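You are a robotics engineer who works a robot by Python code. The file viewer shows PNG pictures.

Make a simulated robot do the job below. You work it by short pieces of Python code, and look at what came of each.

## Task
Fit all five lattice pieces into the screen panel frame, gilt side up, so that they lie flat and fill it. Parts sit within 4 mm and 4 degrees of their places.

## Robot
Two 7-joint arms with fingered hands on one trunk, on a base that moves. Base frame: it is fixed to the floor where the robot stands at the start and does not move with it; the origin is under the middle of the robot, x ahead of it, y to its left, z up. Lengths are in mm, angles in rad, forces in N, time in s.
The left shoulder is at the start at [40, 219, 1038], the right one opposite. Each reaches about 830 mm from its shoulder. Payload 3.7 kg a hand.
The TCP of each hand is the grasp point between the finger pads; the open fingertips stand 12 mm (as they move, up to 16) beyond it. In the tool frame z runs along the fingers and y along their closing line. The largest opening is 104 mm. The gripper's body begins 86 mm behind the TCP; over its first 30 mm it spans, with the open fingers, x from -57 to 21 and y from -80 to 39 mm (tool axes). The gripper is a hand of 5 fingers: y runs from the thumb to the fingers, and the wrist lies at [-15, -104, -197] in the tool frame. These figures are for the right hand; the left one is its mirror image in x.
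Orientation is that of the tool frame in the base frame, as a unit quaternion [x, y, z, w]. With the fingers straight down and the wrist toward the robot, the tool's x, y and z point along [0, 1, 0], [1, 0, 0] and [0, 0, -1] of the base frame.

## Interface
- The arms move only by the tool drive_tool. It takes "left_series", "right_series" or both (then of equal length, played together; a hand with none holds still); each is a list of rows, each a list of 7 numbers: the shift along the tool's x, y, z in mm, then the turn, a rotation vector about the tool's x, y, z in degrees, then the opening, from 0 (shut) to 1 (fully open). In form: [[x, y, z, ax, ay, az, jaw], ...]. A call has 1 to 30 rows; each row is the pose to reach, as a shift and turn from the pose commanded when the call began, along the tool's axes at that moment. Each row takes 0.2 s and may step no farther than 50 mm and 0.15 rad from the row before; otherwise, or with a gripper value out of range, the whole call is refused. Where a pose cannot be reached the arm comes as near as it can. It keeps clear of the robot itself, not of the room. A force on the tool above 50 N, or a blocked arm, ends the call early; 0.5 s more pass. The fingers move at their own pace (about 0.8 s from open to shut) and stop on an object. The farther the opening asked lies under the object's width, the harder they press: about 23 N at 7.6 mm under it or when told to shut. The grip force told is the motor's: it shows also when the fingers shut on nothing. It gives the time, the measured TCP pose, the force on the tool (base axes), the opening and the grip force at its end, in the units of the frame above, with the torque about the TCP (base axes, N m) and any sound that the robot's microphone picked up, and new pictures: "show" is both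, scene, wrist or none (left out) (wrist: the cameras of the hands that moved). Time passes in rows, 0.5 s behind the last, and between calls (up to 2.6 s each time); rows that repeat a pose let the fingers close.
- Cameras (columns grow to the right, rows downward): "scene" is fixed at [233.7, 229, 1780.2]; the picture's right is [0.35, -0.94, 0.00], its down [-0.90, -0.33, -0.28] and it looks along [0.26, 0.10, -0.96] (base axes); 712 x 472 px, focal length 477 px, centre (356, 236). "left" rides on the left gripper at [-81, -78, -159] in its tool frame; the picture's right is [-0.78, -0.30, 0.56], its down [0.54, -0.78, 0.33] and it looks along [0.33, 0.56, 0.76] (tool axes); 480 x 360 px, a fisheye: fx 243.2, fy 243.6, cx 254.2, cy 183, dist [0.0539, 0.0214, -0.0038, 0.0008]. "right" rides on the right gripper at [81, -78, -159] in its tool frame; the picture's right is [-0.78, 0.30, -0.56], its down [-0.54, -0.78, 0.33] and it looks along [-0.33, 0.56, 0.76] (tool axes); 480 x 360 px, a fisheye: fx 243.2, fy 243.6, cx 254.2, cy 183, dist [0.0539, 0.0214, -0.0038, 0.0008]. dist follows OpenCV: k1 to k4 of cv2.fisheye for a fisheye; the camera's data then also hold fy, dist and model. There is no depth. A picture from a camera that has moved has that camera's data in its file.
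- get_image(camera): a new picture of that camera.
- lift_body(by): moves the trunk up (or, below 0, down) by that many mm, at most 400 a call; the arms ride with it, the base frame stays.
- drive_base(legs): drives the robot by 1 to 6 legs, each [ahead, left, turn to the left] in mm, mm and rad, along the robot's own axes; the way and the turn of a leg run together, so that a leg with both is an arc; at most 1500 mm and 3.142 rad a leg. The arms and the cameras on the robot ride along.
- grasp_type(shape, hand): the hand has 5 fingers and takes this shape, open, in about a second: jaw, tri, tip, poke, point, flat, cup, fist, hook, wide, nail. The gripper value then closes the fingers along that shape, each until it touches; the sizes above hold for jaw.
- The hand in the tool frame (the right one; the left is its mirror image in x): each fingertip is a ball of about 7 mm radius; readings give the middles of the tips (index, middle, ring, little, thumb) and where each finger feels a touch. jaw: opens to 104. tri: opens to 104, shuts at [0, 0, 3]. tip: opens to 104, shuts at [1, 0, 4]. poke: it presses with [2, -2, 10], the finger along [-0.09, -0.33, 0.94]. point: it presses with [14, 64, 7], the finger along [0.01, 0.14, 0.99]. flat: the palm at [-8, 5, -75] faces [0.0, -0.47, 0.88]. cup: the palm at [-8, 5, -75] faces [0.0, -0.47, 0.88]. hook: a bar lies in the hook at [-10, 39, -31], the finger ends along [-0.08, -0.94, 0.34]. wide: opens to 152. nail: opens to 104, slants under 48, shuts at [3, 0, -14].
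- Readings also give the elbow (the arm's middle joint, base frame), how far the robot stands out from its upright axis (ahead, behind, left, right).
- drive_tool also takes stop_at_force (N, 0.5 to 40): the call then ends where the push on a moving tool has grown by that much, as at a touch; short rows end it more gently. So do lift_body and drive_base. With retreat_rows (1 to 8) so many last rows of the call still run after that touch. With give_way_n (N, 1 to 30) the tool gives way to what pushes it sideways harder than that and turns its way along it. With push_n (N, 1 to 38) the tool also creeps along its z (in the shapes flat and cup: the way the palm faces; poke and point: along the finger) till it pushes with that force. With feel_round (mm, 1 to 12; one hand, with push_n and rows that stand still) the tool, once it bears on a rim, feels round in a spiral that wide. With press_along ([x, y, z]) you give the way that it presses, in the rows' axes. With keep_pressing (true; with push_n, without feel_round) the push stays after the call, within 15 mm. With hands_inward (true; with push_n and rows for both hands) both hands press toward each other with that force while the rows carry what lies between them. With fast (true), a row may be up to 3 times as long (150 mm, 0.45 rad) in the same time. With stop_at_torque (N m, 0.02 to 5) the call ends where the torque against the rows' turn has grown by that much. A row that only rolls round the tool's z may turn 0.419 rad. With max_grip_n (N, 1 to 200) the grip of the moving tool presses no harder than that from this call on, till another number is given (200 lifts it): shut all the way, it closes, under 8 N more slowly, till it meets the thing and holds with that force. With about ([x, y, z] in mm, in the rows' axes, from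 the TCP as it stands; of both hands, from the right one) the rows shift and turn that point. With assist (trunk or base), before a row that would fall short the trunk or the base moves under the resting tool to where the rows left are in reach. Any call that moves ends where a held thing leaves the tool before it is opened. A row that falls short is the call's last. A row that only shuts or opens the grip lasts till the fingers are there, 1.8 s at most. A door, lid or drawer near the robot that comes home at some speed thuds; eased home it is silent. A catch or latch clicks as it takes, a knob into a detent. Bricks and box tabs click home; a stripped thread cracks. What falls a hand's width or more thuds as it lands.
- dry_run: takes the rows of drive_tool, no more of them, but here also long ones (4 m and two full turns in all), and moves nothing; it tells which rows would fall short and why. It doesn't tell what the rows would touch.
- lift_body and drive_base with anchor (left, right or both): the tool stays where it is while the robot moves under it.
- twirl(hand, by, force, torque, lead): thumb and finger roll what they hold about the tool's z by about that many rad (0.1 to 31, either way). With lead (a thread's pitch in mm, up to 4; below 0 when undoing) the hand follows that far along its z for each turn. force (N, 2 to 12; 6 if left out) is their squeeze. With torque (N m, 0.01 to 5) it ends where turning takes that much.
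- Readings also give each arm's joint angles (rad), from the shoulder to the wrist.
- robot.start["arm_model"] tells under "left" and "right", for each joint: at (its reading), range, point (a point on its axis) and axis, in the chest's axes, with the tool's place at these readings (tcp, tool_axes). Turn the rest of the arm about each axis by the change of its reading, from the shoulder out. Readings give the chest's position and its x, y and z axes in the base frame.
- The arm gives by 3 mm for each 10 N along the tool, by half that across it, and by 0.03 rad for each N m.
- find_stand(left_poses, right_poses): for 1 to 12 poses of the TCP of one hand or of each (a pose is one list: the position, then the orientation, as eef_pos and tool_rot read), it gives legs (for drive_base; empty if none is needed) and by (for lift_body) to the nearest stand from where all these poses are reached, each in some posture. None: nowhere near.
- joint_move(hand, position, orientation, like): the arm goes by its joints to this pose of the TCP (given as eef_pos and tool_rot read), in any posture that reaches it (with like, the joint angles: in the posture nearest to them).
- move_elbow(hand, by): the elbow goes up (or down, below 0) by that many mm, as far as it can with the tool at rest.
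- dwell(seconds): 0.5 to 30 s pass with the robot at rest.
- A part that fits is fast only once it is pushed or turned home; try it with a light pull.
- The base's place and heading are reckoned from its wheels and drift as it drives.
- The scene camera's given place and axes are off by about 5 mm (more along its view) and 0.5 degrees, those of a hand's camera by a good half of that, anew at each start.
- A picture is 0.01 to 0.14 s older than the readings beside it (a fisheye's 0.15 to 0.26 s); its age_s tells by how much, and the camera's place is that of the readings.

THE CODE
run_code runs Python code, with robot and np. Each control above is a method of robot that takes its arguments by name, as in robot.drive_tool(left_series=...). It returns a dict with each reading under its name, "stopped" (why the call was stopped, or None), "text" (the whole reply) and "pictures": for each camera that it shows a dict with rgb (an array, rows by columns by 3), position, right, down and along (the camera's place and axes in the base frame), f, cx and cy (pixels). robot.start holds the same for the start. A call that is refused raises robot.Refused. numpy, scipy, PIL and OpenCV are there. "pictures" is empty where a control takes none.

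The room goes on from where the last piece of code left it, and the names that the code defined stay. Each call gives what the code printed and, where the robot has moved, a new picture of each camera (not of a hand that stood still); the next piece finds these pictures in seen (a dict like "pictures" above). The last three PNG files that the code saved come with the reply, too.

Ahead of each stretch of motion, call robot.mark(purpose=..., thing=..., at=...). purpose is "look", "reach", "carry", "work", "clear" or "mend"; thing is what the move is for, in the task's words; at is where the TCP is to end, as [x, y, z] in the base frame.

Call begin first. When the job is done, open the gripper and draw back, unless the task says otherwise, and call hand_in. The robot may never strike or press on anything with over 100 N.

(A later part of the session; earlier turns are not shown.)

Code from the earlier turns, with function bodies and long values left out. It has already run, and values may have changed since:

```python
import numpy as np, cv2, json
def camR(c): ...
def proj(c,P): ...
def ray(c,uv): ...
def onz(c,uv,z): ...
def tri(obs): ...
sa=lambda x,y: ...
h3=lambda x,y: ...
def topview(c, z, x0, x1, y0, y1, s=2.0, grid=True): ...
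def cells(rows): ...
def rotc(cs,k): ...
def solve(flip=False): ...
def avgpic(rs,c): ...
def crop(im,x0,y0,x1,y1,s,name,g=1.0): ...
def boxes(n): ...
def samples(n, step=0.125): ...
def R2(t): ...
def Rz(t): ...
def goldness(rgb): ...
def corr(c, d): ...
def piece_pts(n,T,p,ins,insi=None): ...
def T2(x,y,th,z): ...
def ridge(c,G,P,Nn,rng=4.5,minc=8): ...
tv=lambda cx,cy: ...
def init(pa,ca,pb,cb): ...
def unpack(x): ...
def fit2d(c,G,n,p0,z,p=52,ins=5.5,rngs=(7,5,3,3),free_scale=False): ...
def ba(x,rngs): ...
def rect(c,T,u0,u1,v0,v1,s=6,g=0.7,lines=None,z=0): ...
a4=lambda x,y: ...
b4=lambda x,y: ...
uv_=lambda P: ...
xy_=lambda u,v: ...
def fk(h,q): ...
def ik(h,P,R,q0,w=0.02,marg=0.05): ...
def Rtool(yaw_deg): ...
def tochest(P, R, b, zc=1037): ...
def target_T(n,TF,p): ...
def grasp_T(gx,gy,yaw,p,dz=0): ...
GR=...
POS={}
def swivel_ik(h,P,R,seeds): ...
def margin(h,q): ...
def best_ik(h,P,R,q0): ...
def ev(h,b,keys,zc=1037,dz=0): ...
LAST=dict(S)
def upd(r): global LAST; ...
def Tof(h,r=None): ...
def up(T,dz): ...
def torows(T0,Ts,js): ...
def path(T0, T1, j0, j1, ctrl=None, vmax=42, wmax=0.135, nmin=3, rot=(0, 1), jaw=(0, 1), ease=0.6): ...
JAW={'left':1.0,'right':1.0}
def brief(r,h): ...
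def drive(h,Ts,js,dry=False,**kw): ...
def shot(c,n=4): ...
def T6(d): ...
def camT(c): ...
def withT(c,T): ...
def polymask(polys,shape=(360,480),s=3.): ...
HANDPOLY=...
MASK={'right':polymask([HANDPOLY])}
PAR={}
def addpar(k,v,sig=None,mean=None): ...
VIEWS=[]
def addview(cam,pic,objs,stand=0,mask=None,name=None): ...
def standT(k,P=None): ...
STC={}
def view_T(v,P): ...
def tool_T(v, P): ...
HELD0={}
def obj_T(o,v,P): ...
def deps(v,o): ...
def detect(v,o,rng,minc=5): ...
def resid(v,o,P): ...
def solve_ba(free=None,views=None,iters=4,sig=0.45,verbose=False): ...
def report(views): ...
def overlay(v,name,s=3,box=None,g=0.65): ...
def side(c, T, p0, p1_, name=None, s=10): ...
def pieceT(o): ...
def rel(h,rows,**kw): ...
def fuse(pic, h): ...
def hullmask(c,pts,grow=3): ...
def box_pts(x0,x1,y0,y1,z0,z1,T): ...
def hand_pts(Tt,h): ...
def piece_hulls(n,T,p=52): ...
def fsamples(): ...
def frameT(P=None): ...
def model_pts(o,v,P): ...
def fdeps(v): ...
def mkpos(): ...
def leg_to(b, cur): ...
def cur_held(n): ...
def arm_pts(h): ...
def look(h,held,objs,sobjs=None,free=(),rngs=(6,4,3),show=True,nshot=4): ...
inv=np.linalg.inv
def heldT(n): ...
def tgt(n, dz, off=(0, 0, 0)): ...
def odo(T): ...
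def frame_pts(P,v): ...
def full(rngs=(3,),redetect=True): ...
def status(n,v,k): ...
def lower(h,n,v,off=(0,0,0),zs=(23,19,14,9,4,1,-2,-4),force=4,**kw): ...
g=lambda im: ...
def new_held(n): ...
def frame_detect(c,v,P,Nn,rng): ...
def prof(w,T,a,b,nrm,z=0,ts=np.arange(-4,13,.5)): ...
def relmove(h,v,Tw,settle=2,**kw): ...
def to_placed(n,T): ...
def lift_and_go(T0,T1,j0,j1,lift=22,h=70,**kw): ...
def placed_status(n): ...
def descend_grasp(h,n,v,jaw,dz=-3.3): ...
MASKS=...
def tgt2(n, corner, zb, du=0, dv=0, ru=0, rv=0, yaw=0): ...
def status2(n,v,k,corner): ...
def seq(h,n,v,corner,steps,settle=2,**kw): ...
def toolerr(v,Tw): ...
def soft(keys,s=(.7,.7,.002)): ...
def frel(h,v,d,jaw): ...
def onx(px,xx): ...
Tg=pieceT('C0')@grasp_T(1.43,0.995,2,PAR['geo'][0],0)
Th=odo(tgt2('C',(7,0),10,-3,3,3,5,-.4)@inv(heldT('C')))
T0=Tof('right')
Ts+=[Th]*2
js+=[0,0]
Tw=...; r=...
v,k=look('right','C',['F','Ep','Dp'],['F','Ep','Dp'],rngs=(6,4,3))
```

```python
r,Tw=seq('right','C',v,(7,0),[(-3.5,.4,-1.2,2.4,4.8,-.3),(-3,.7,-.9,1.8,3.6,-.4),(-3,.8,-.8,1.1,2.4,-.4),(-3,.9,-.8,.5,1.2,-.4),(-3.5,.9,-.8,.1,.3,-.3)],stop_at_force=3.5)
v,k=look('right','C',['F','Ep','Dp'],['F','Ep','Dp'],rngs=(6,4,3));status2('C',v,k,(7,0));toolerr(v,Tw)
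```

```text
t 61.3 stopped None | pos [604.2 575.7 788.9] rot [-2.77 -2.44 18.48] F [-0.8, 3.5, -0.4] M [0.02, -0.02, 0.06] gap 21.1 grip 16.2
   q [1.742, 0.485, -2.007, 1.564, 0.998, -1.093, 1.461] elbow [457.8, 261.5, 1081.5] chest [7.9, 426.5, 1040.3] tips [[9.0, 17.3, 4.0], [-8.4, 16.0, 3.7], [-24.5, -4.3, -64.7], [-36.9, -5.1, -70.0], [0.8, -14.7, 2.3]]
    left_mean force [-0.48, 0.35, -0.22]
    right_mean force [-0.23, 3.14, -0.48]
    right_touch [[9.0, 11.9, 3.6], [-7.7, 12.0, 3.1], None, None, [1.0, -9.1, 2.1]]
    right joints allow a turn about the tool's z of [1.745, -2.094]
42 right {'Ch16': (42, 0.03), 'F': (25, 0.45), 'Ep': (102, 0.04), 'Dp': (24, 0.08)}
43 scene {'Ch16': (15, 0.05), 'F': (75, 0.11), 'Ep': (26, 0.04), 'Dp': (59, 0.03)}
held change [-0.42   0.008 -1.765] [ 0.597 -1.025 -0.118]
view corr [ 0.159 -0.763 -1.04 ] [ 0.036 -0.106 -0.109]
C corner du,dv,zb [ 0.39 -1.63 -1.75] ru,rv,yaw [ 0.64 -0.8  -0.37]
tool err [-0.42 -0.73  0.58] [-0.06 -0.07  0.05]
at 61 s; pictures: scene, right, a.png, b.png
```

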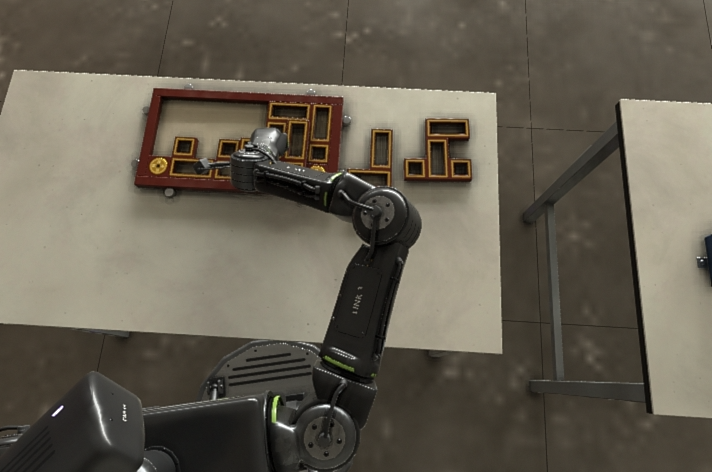

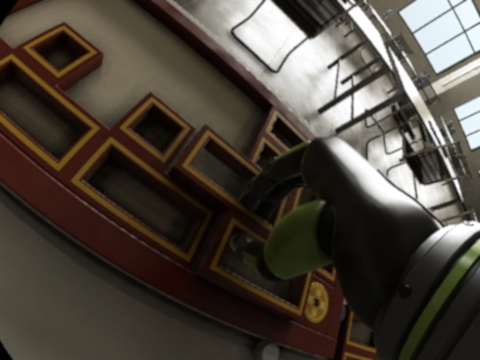

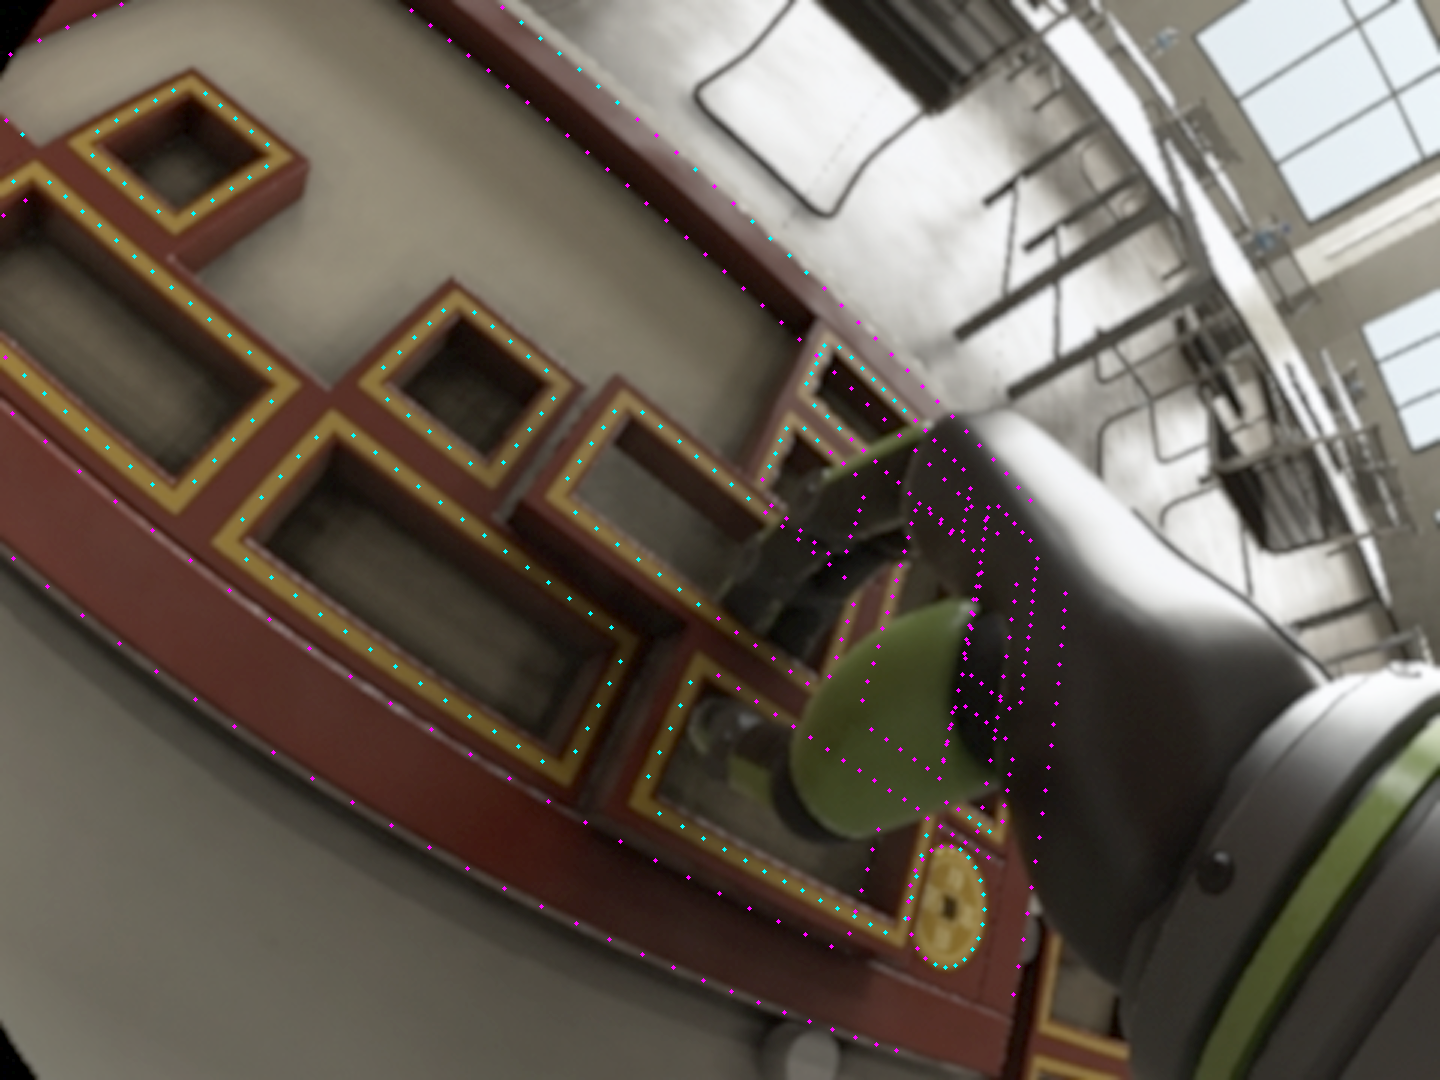

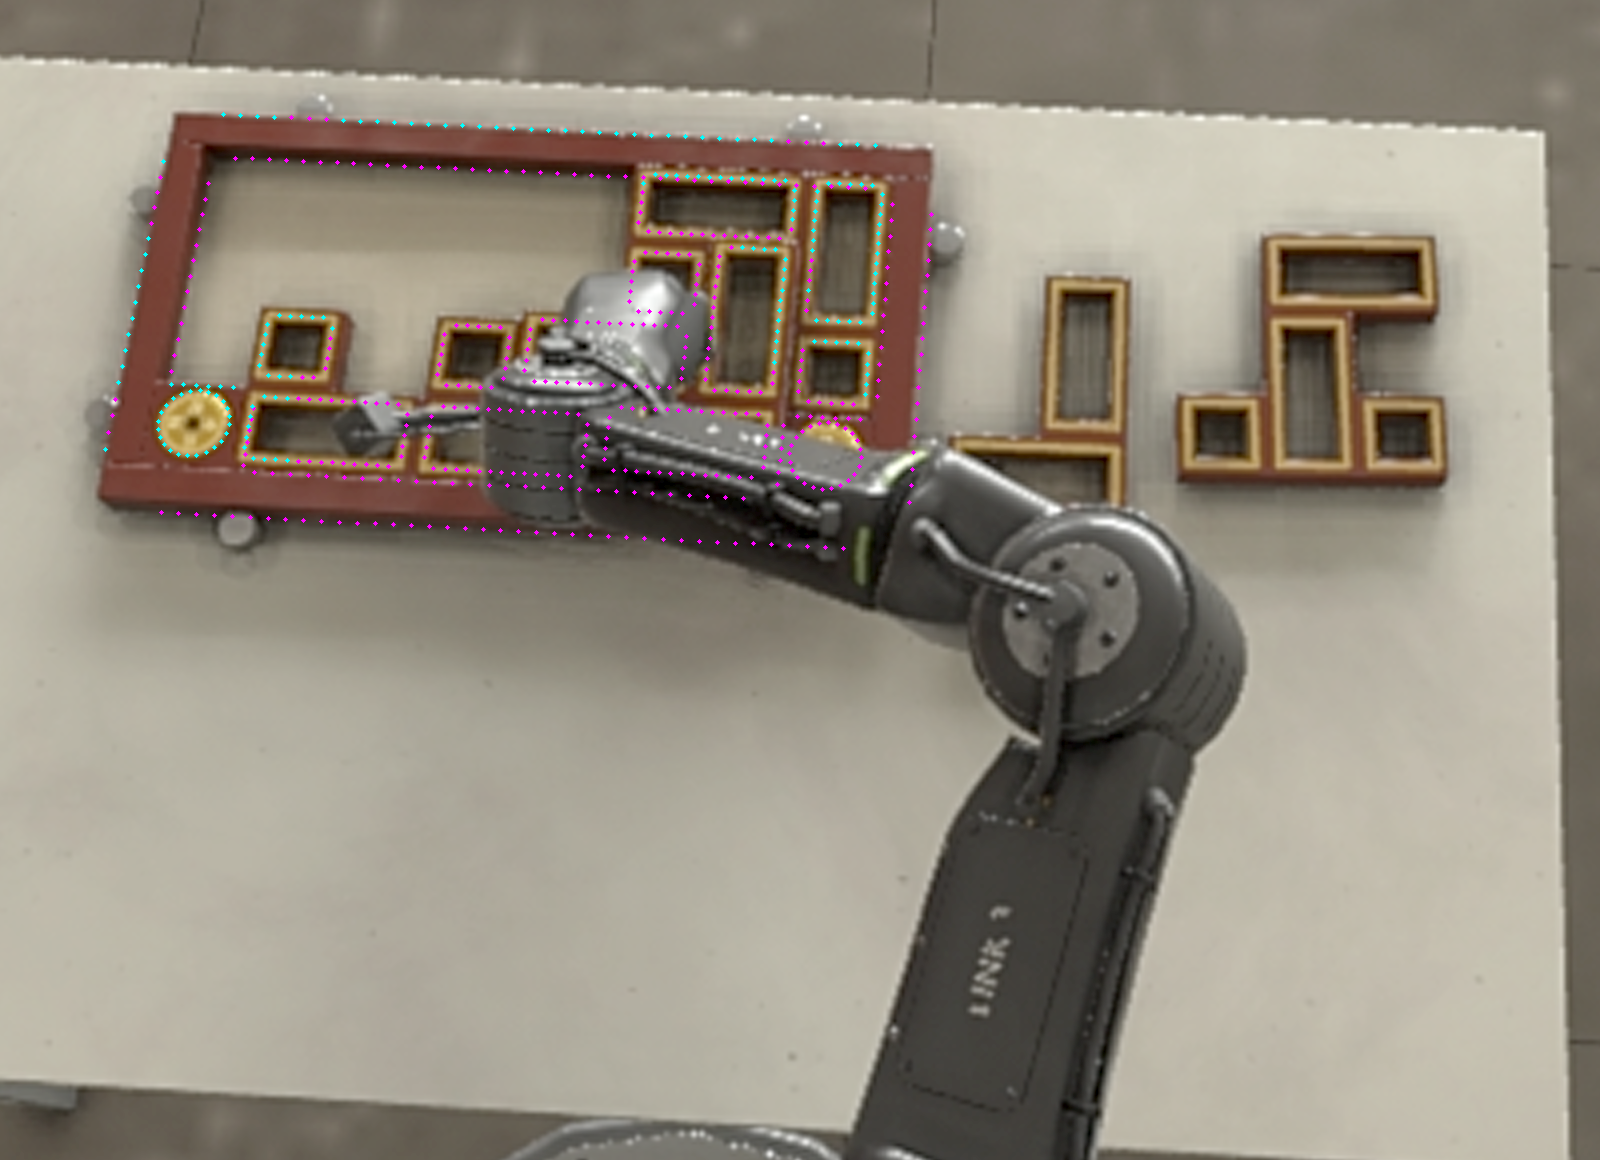

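```python
r,Tw=seq('right','C',v,(7,0),[(-3.5,-.6,-1.3,.3,-.3,-.3),(-7,-.8,-1.2,0,0,-.2),(-11,-.8,-1.2,0,0,-.2),(-13.5,-.8,-1.2,0,0,-.2),(-15,-.8,-1.2,0,0,-.2)],stop_at_force=8)
v,k=look('right','C',['F','Ep','Dp'],['F','Ep','Dp'],rngs=(6,4,3));status2('C',v,k,(7,0));toolerr(v,Tw)
```

```text
t 62.9 stopped None | pos [605.1 576.2 777.7] rot [-2.2  -1.71 18.64] F [1.8, 0.3, 0.0] M [0.05, 0.03, -0.01] gap 21.1 grip 15.6
   q [1.714, 0.483, -2.004, 1.545, 0.991, -1.072, 1.459] elbow [461.3, 264.0, 1075.8] chest [7.9, 426.0, 1040.3] tips [[9.0, 17.3, 4.0], [-8.4, 16.0, 3.7], [-24.5, -4.3, -64.7], [-36.9, -5.1, -70.0], [0.8, -14.7, 2.3]]
    left_mean force [-0.28, 0.13, -0.01]
    right_mean force [0.15, 1.05, 1.13]
    right_touch [[8.9, 11.9, 2.4], [-7.9, 12.1, 2.5], None, None, [0.5, -8.7, 3.1]]
    right joints allow a turn about the tool's z of [1.571, -2.094]
44 right {'Ch17': (43, 0.02), 'F': (28, 0.36), 'Ep': (89, 0.05), 'Dp': (23, 0.07)}
45 scene {'Ch17': (15, 0.02), 'F': (75, 0.1), 'Ep': (32, 0.04), 'Dp': (59, 0.03)}
held change [0.201 0.033 0.565] [ 0.019  0.254 -0.102]
view corr [-0.051 -0.33  -0.885] [-0.072 -0.106 -0.116]
C corner du,dv,zb [  0.21  -0.95 -13.88] ru,rv,yaw [-0.02  0.06 -0.42]
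tool err [0.95 0.66 0.93] [-0.04 -0.19 -0.12]
at 63 s; pictures: scene, right, a.png, b.png
```

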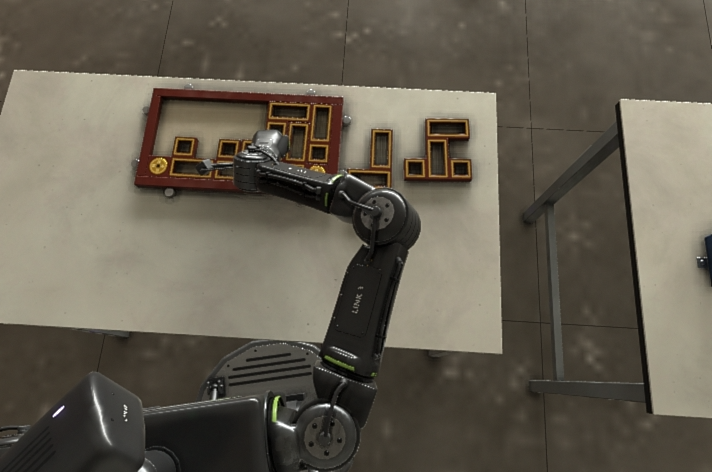

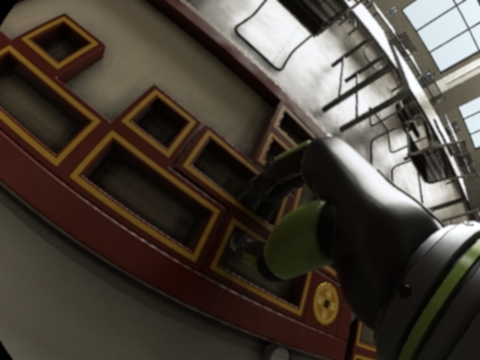

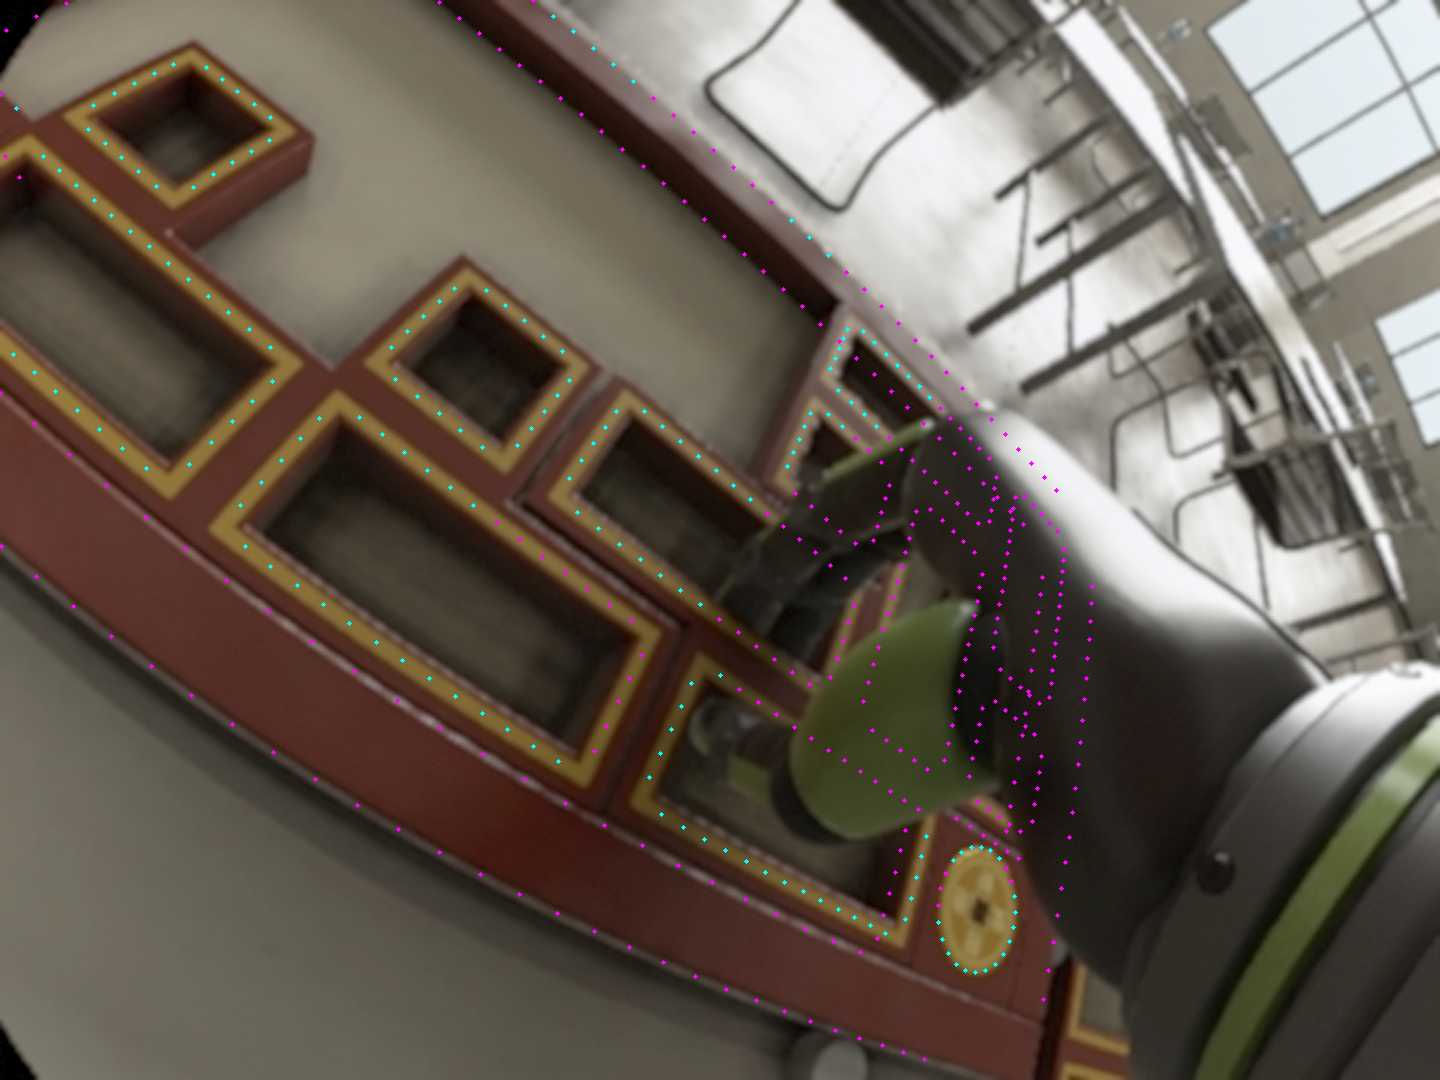

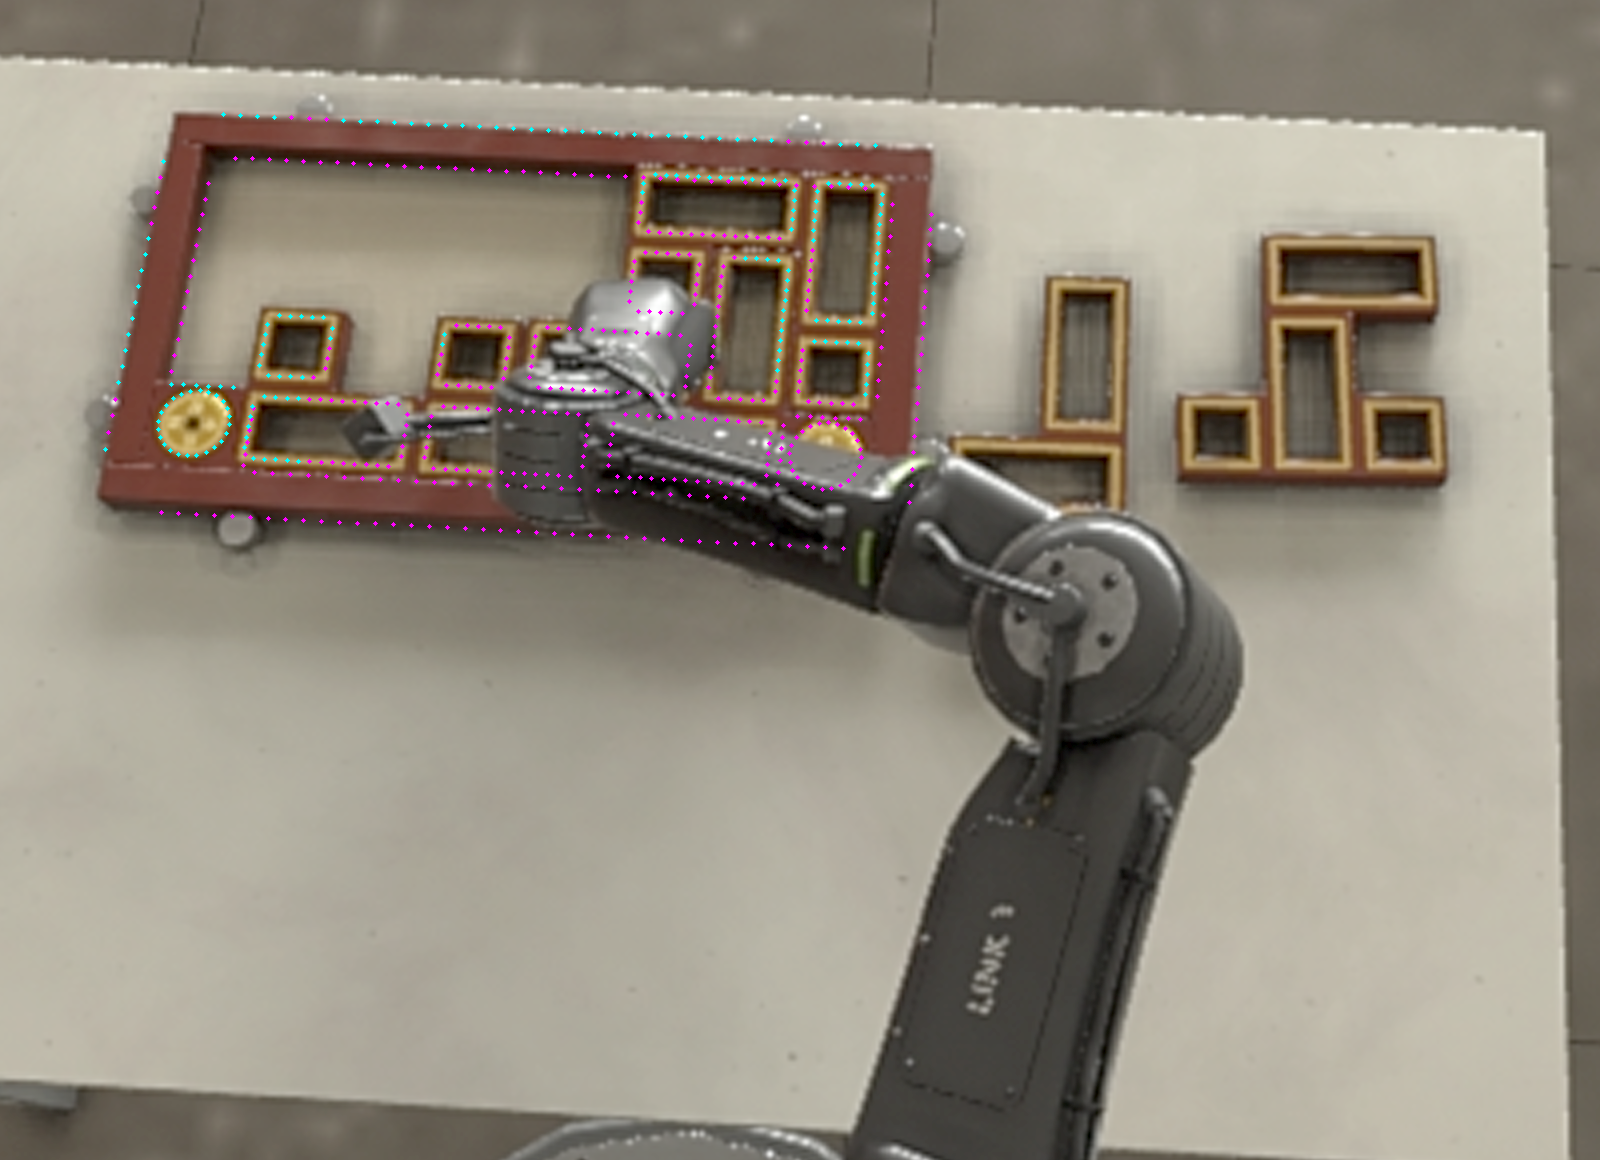

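```python
T0=tool_T(v,PAR);H=inv(heldT('C'));Ta=tgt2('C',(7,0),-13.8,0.2,-1.8,0,0,.2)@H;Tb=tgt2('C',(7,0),-13.6,0.2,-2.6,0,0,.5)@H
to_placed('C',obj_T(k,v,PAR))
robot.mark(purpose='clear',thing='lattice piece (C)',at=[float(a) for a in up(Tof('right'),70)[:3,3]])
r=upd(robot.drive_tool(right_series=torows(T0,[Ta,Tb,Tb,Tb],[0,0,0,.265])));brief(r,'right');JAW['right']=.265
GR['B']=('B',2.0,.577,93);GR['A']=('A',1.167,1.0,3)
GB=grasp_T(*GR['B'][1:],52,-3);GA=grasp_T(*GR['A'][1:],52,-3)
POS['Bp']=pieceT('B0')@GB;POS['Ap']=pieceT('A0')@GA
POS['Bh']=tgt2('B',(0,4),10,3,-3,-3,-11)@GB;POS['Bt']=tgt2('B',(0,4),-14,-2,2,0,-5)@GB
POS['Ah']=tgt2('A',(5,4),10,-3,-3,-4,6)@GA;POS['At']=tgt2('A',(5,4),-14,2,2,0,2)@GA
QR=np.array([1.2,.8,-1.2,1.0,1.3,-1.3,0.0])
for b in [(-370,140,42),(-360,145,45),(-345,140,48)]:
    print(b);ev('right',b,['Bp','Bh','Bt','Ap','Ah','At'],1040,5)
sc_=withT(VIEWS[-1]['pic'],view_T(VIEWS[-1],PAR));print(uv_(onz(sc_,[(150,405),(268,396)],1110)),uv_(standT(1)[:2,:2]@np.array([4.1,425.3])+standT(1)[:2,3]))
```

```text
t 64.2 stopped None | pos [599.9 577.9 775.9] rot [-2.36 -1.87 19.21] F [0.8, 0.0, 0.8] M [0.0, -0.01, -0.02] gap 25.8 grip 0.1
   q [1.716, 0.489, -2.005, 1.564, 0.979, -1.07, 1.463] elbow [459.9, 261.7, 1073.2] chest [8.1, 425.9, 1040.3] tips [[7.9, 20.8, 4.3], [-7.7, 20.7, 3.0], [-24.5, -4.3, -64.7], [-36.9, -5.1, -70.0], [1.6, -16.7, 1.5]]
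    left_mean force [0.07, -0.17, 0.26]
    right_mean force [2.03, 0.04, 0.42]
    right_touch [[8.6, 13.5, 3.8], [-7.2, 12.4, 2.9], None, None, None]
    right joints allow a turn about the tool's z of [1.745, -2.094]
(-370, 140, 42)
  Bp e0.0 [ 1.4   1.68 -1.82  0.64  2.5  -1.64 -2.06] m0.37 elb [  24. -539.   -3.] wr [ 143. -800.  -64.]
  Bh e0.0 [ 1.5   0.31 -1.47  0.84  0.86 -1.53  1.16] m0.47 elb [ 347. -299.  -21.] wr [ 610. -168.  -19.]
  Bt e0.0 [ 1.4   0.38 -1.41  0.98  0.74 -1.45  1.28] m0.56 elb [ 337. -322.  -49.] wr [ 592. -177.  -56.]
  Ap e0.0 [ 0.96  2.13 -1.49  2.26  0.79 -0.71  1.32] m0.25 elb [ -83. -502.   87.] wr [ 168. -482.  -64.]
  Ah e0.0 [ 1.24  0.84 -0.89  0.71  1.8  -1.39 -1.12] m0.62 elb [ 255. -447.  -62.] wr [ 536. -530.  -41.]
  At e0.0 [ 1.19  0.85 -0.92  0.77  1.74 -1.31 -1.12] m0.70 elb [ 249. -449.  -72.] wr [ 535. -516.  -62.]
(-360, 145, 45)
  Bp e0.0 [ 1.6   1.81 -1.89  0.76  2.37 -1.63 -1.99] m0.38 elb [ -17. -534.   -9.] wr [ 104. -796.  -64.]
  Bh e0.0 [ 1.5   0.38 -1.48  0.91  0.86 -1.56  1.2 ] m0.45 elb [ 341. -320.  -21.] wr [ 603. -189.  -19.]
  Bt e0.0 [ 1.4   0.45 -1.43  1.04  0.76 -1.47  1.33] m0.54 elb [ 330. -341.  -47.] wr [ 586. -197.  -56.]
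  Ap e0.0 [ 0.92  2.2  -1.51  2.3   0.72 -0.68  1.42] m0.21 elb [ -95. -490.  103.] wr [ 146. -480.  -64.]
  Ah e0.0 [ 1.2   0.95 -0.93  0.83  1.87 -1.33 -1.07] m0.67 elb [ 228. -470.  -61.] wr [ 511. -547.  -41.]
  At e0.0 [ 1.13  0.94 -0.89  0.89  1.76 -1.28 -1.06] m0.73 elb [ 225. -469.  -74.] wr [ 511. -533.  -62.]
(-345, 140, 48)
  Bp e0.0 [ 1.79  1.9  -1.9   0.8   2.2  -1.66 -1.92] m0.34 elb [ -41. -528.  -25.] wr [  77. -794.  -64.]
  Bh e0.0 [ 1.48  0.41 -1.44  0.89  0.83 -1.57  1.19] m0.44 elb [ 337. -329.  -24.] wr [ 607. -214.  -19.]
  Bt e0.0 [ 1.41  0.48 -1.45  1.01  0.78 -1.46  1.33] m0.55 elb [ 326. -351.  -44.] wr [ 589. -221.  -56.]
  Ap e0.0 [ 1.02  2.23 -1.58  2.31  0.73 -0.72  1.39] m0.20 elb [-113. -485.   93.] wr [ 135. -480.  -64.]
  Ah e0.0 [ 1.14  0.98 -0.82  0.84  1.81 -1.35 -1.05] m0.66 elb [ 218. -476.  -67.] wr [ 496. -566.  -41.]
  At e0.0 [ 1.13  0.99 -0.92  0.89  1.8  -1.25 -1.06] m0.76 elb [ 213. -479.  -70.] wr [ 496. -553.  -62.]
[[-428.649  234.438]
 [-272.698  254.794]] [-404.779  127.73 ]
at 64 s; pictures: scene, right
```

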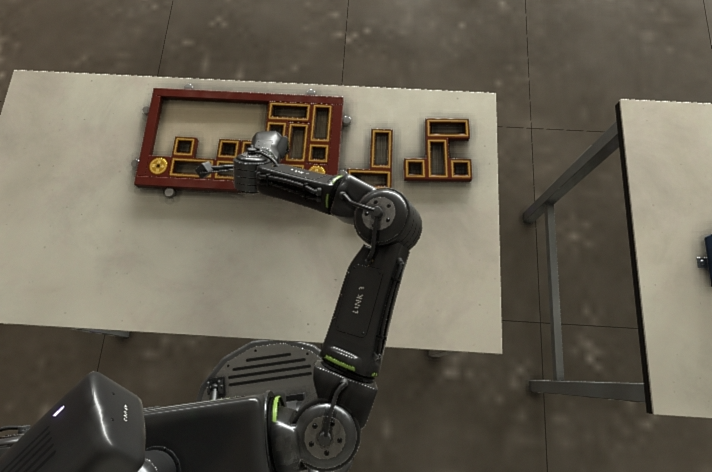

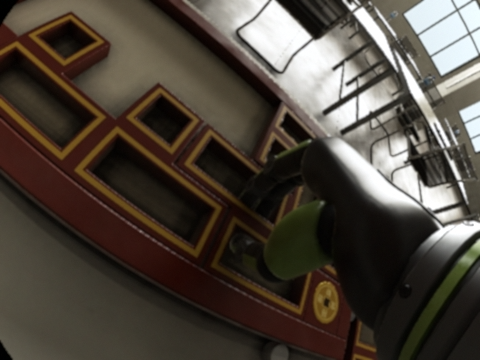

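```python
T=Tof('right');Fo=inv(standT(1))@frameT();dv=Fo[:3,1]*3.2
def sh(T,d): T=T.copy();T[:3,3]+=d;return T
Ts=[sh(T,dv+[0,0,1.5]),sh(T,dv+[0,0,6]),sh(T,dv+[0,0,18]),sh(T,dv+[0,0,38]),sh(T,dv+[0,0,55]),sh(T,dv+[0,0,62])]
r=drive('right',Ts,[.265]*6)
B2=(-362,136,44)
S1=standT(1);cur=np.array(LAST['robot x, y, heading']);curw=np.r_[(S1@np.r_[cur[:2],780,1])[:2],cur[2]+PAR['st1'][5]]
leg=leg_to(B2,curw);print(leg)
robot.mark(purpose='reach',thing='lattice piece (B)',at=[float(a) for a in odo(POS['Bp'])[:3,3]])
r=upd(robot.drive_base(legs=[leg],anchor='right'));brief(r,'right');print(r['robot x, y, heading'],r['stands out'])
```

```text
t 65.9 stopped None | pos [603.4 576.1 837.2] rot [-2.36 -1.87 19.21] F [-0.2, 0.1, 0.7] M [-0.02, 0.0, -0.02] gap 28.2 grip 0.0
   q [1.82, 0.508, -1.969, 1.58, 1.096, -1.126, 1.375] elbow [456.7, 254.3, 1106.6] chest [8.0, 426.1, 1043.3] tips [[7.9, 20.8, 4.3], [-8.5, 20.9, 3.9], [-24.1, -8.6, -56.2], [-36.7, -8.2, -61.8], [0.0, -21.1, 2.9]]
    right joints allow a turn about the tool's z of [1.745, -2.094]
[-12.166627809987785, -41.886479087469674, 0.5736959002474754]
t 71.0 stopped None | pos [604.  563.8 839.3] rot [-2.03 -2.03 18.23] F [0.3, -0.7, -0.1] M [0.01, 0.02, -0.01] gap 28.3 grip 0.1
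   q [1.981, 1.3, -2.079, 2.079, 0.925, -1.415, 1.552] elbow [544.1, 233.9, 1077.0] chest [25.5, 384.8, 1043.5] tips [[7.9, 20.8, 4.3], [-8.5, 20.9, 3.9], [-23.8, -7.5, -55.8], [-36.7, -8.2, -61.8], [0.0, -21.1, 2.9]]
[26.8, 386.7, 1.031] [499.0, 407.0, 593.0, 591.0]
at 71 s; pictures: scene, right, left
```

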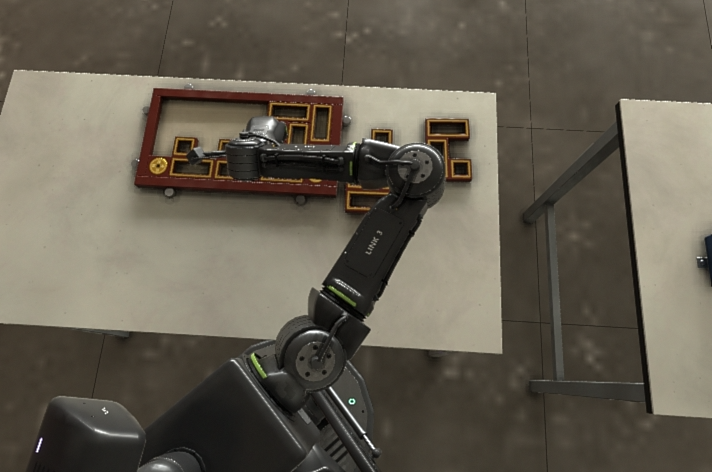

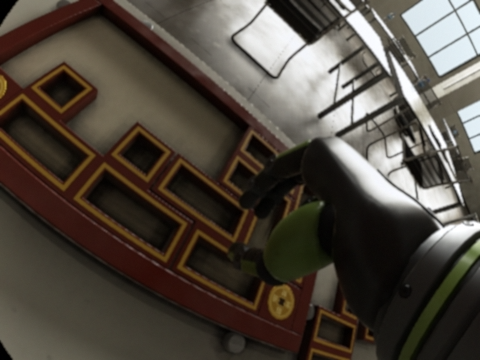

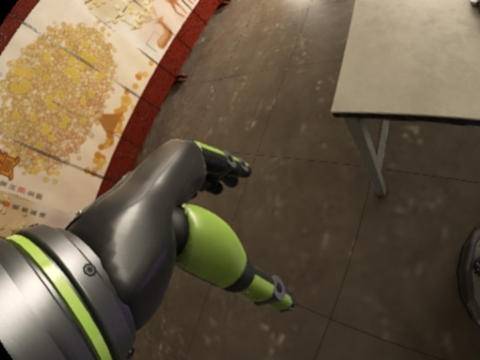

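```python
STAND=2;STC[2]=np.r_[LAST['robot x, y, heading'][:2],780.];addpar('st2',PAR['st1'],[10,10,1,.002,.002,.03])
MASK['right']=polymask([HANDPOLY])
soft(['Cp'],(1.5,1.5,.01))
v,k=look('right',None,['F','Ep','Cp','Dp'],None,free=['st2'],rngs=(16,12,8,5,3),show=False)
PAR['v%d'%v['i']][:]=0
for rng in (4,3):
    for o in v['objs']: detect(v,o,rng)
    solve_ba(sig=.2,free=['st2','Cp','v%d'%v['i']],views=[v])
report([v]);overlay(v,'a.png');print(PAR['st2']);placed_status('C')
TgB=odo(pieceT('B0')@grasp_T(*GR['B'][1:],52,0));T0=Tof('right');Th=up(TgB,26)
Ts,js=path(T0,Th,.265,.27,ctrl=[T0[:3,3]+.3*(Th-T0)[:3,3]+[0,0,25],Th[:3,3]+[0,0,55]],rot=(0,.9))
r=drive('right',Ts+[up(TgB,-3)],js+[.27],dry=True)
```

```text
46 right {'F': (67, 0.2), 'Ep': (107, 0.09), 'Cp': (65, 0.22), 'Dp': (26, 0.13)}
view corr [ 0.264 -0.148 -0.29 ] [-0.124 -0.095 -0.069]
46 right {'F': (67, 0.19), 'Ep': (107, 0.04), 'Cp': (65, 0.04), 'Dp': (26, 0.12)}
[ 1.337 -1.603 -0.223  0.001  0.001  0.035]
C placed offset [ 0.45 -0.93  2.02] yaw -0.28
15 rows: every row is in reach
right fingertips at the last pose, as now bent (base frame): [[709.0, 193.0, 770.0], [724.0, 198.0, 770.0], [749.0, 178.0, 830.0], [762.0, 182.0, 836.0], [732.0, 156.0, 771.0]]
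at 71 s; pictures: scene, a.png
```

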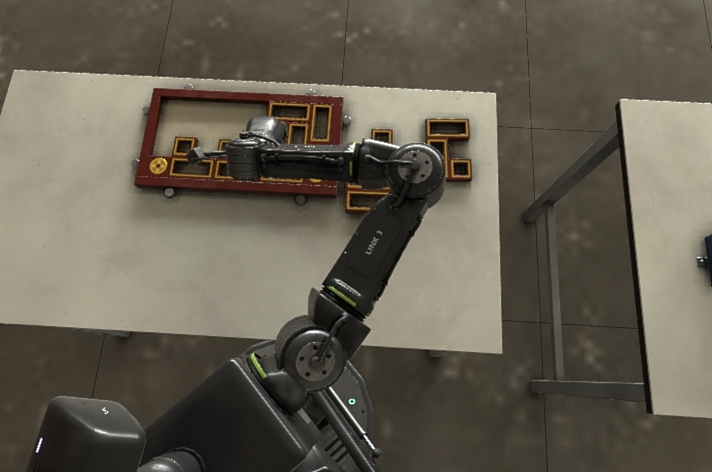

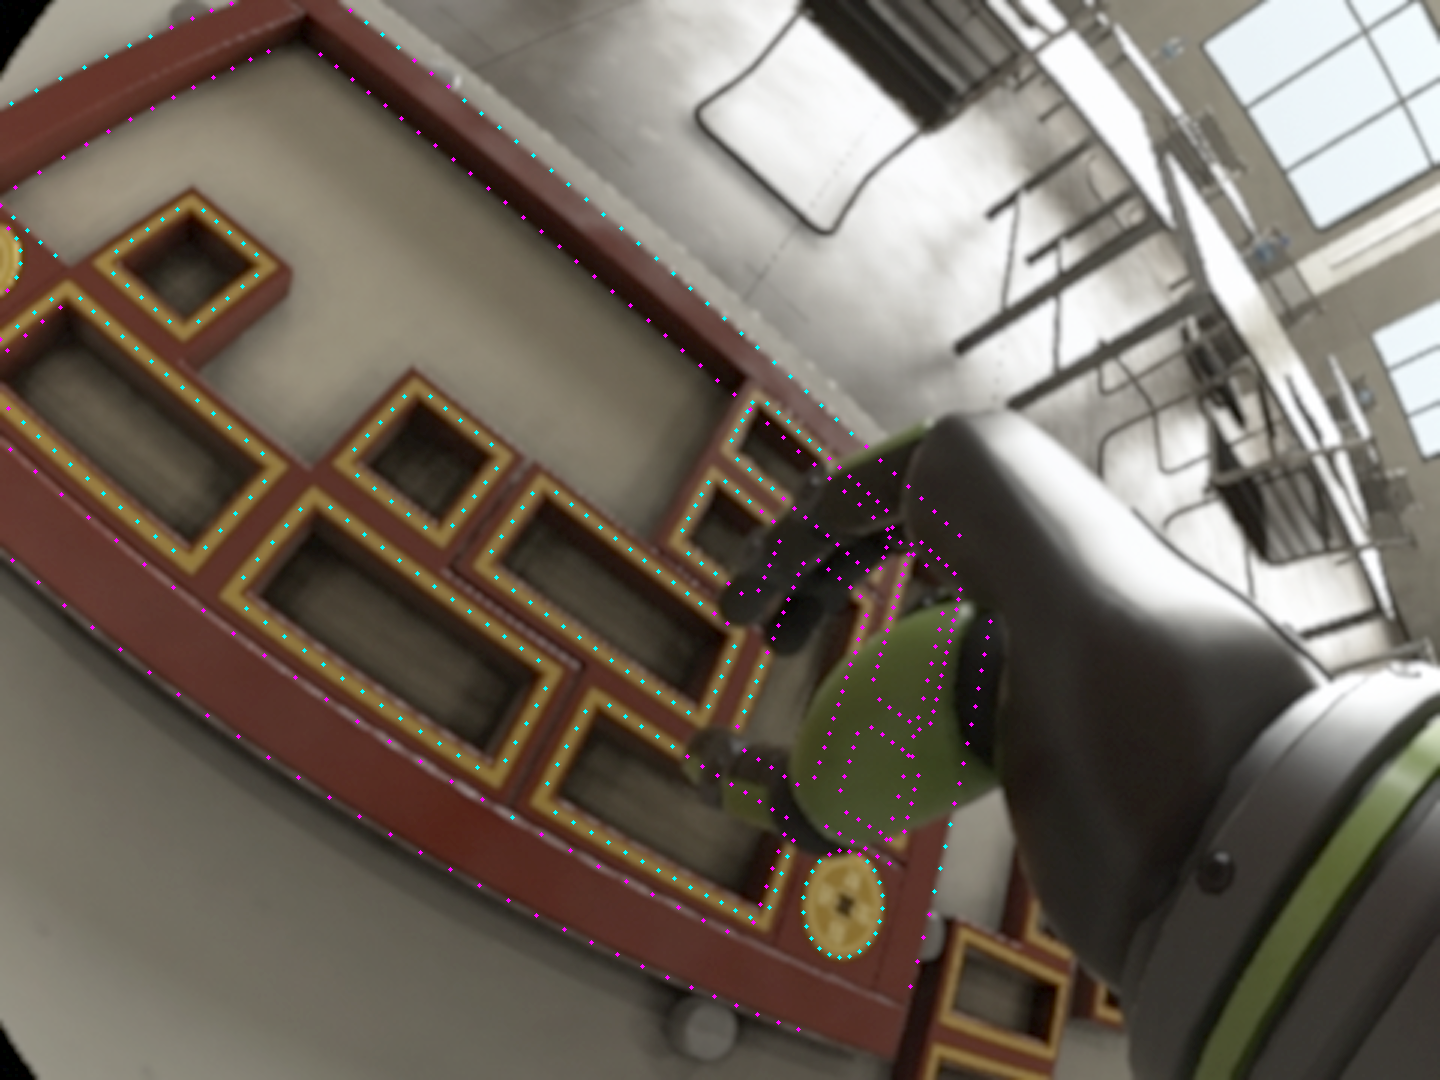

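```python
robot.mark(purpose='reach',thing='lattice piece (B)',at=[float(a) for a in up(TgB,-3)[:3,3]])
r=drive('right',Ts+[Ts[-1]]*2,js+[.27]*2)
soft(['F','Ep','Dp','Cp'],(1.5,1.5,.01))
v,k=look('right',None,['B0','A0'],['F','Ep','Dp','Cp','A0'],free=['F','Ep','Dp','Cp'],rngs=(8,6,4,3))
print(inv(pieceT('B0'))@tool_T(v,PAR));[placed_status(n) for n in 'EDC']
```

```text
t 75.0 stopped None | pos [725.1 176.4 804.6] rot [ -0.1   -0.29 110.62] F [0.1, -0.2, -0.2] M [0.02, 0.02, 0.01] gap 28.3 grip 0.1
   q [2.122, 1.796, -1.995, 0.719, 2.018, -1.784, -1.89] elbow [484.5, 109.0, 1008.4] chest [26.2, 383.8, 1043.5] tips [[7.9, 20.8, 4.3], [-8.5, 20.9, 3.9], [-23.8, -7.5, -55.8], [-36.7, -8.2, -61.8], [0.0, -21.1, 2.9]]
    left_mean force [0.18, 0.04, 0.04]
    right_mean force [-0.16, -0.07, 0.0]
    right joints allow a turn about the tool's z of [4.014, -0.524]
47 right {'B0': (55, 0.05), 'A0': (84, 0.03)}
48 scene {'F': (99, 0.1), 'Ep': (112, 0.04), 'Dp': (112, 0.03), 'Cp': (108, 0.03), 'A0': (108, 0.05)}
view corr [-2.797 -2.866 -1.682] [ 0.008  0.065 -0.009]
[[  0.054  -0.999  -0.003 103.207]
 [ -0.999  -0.054   0.005  29.103]
 [ -0.005   0.003  -1.     27.54 ]
 [  0.      0.      0.      1.   ]]
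E placed offset [-0.88 -1.12  2.02] yaw -0.19
D placed offset [0.51 0.04 2.02] yaw 0.01
C placed offset [ 0.4  -0.84  2.02] yaw -0.30
at 75 s; pictures: scene, right, a.png, b.png
```

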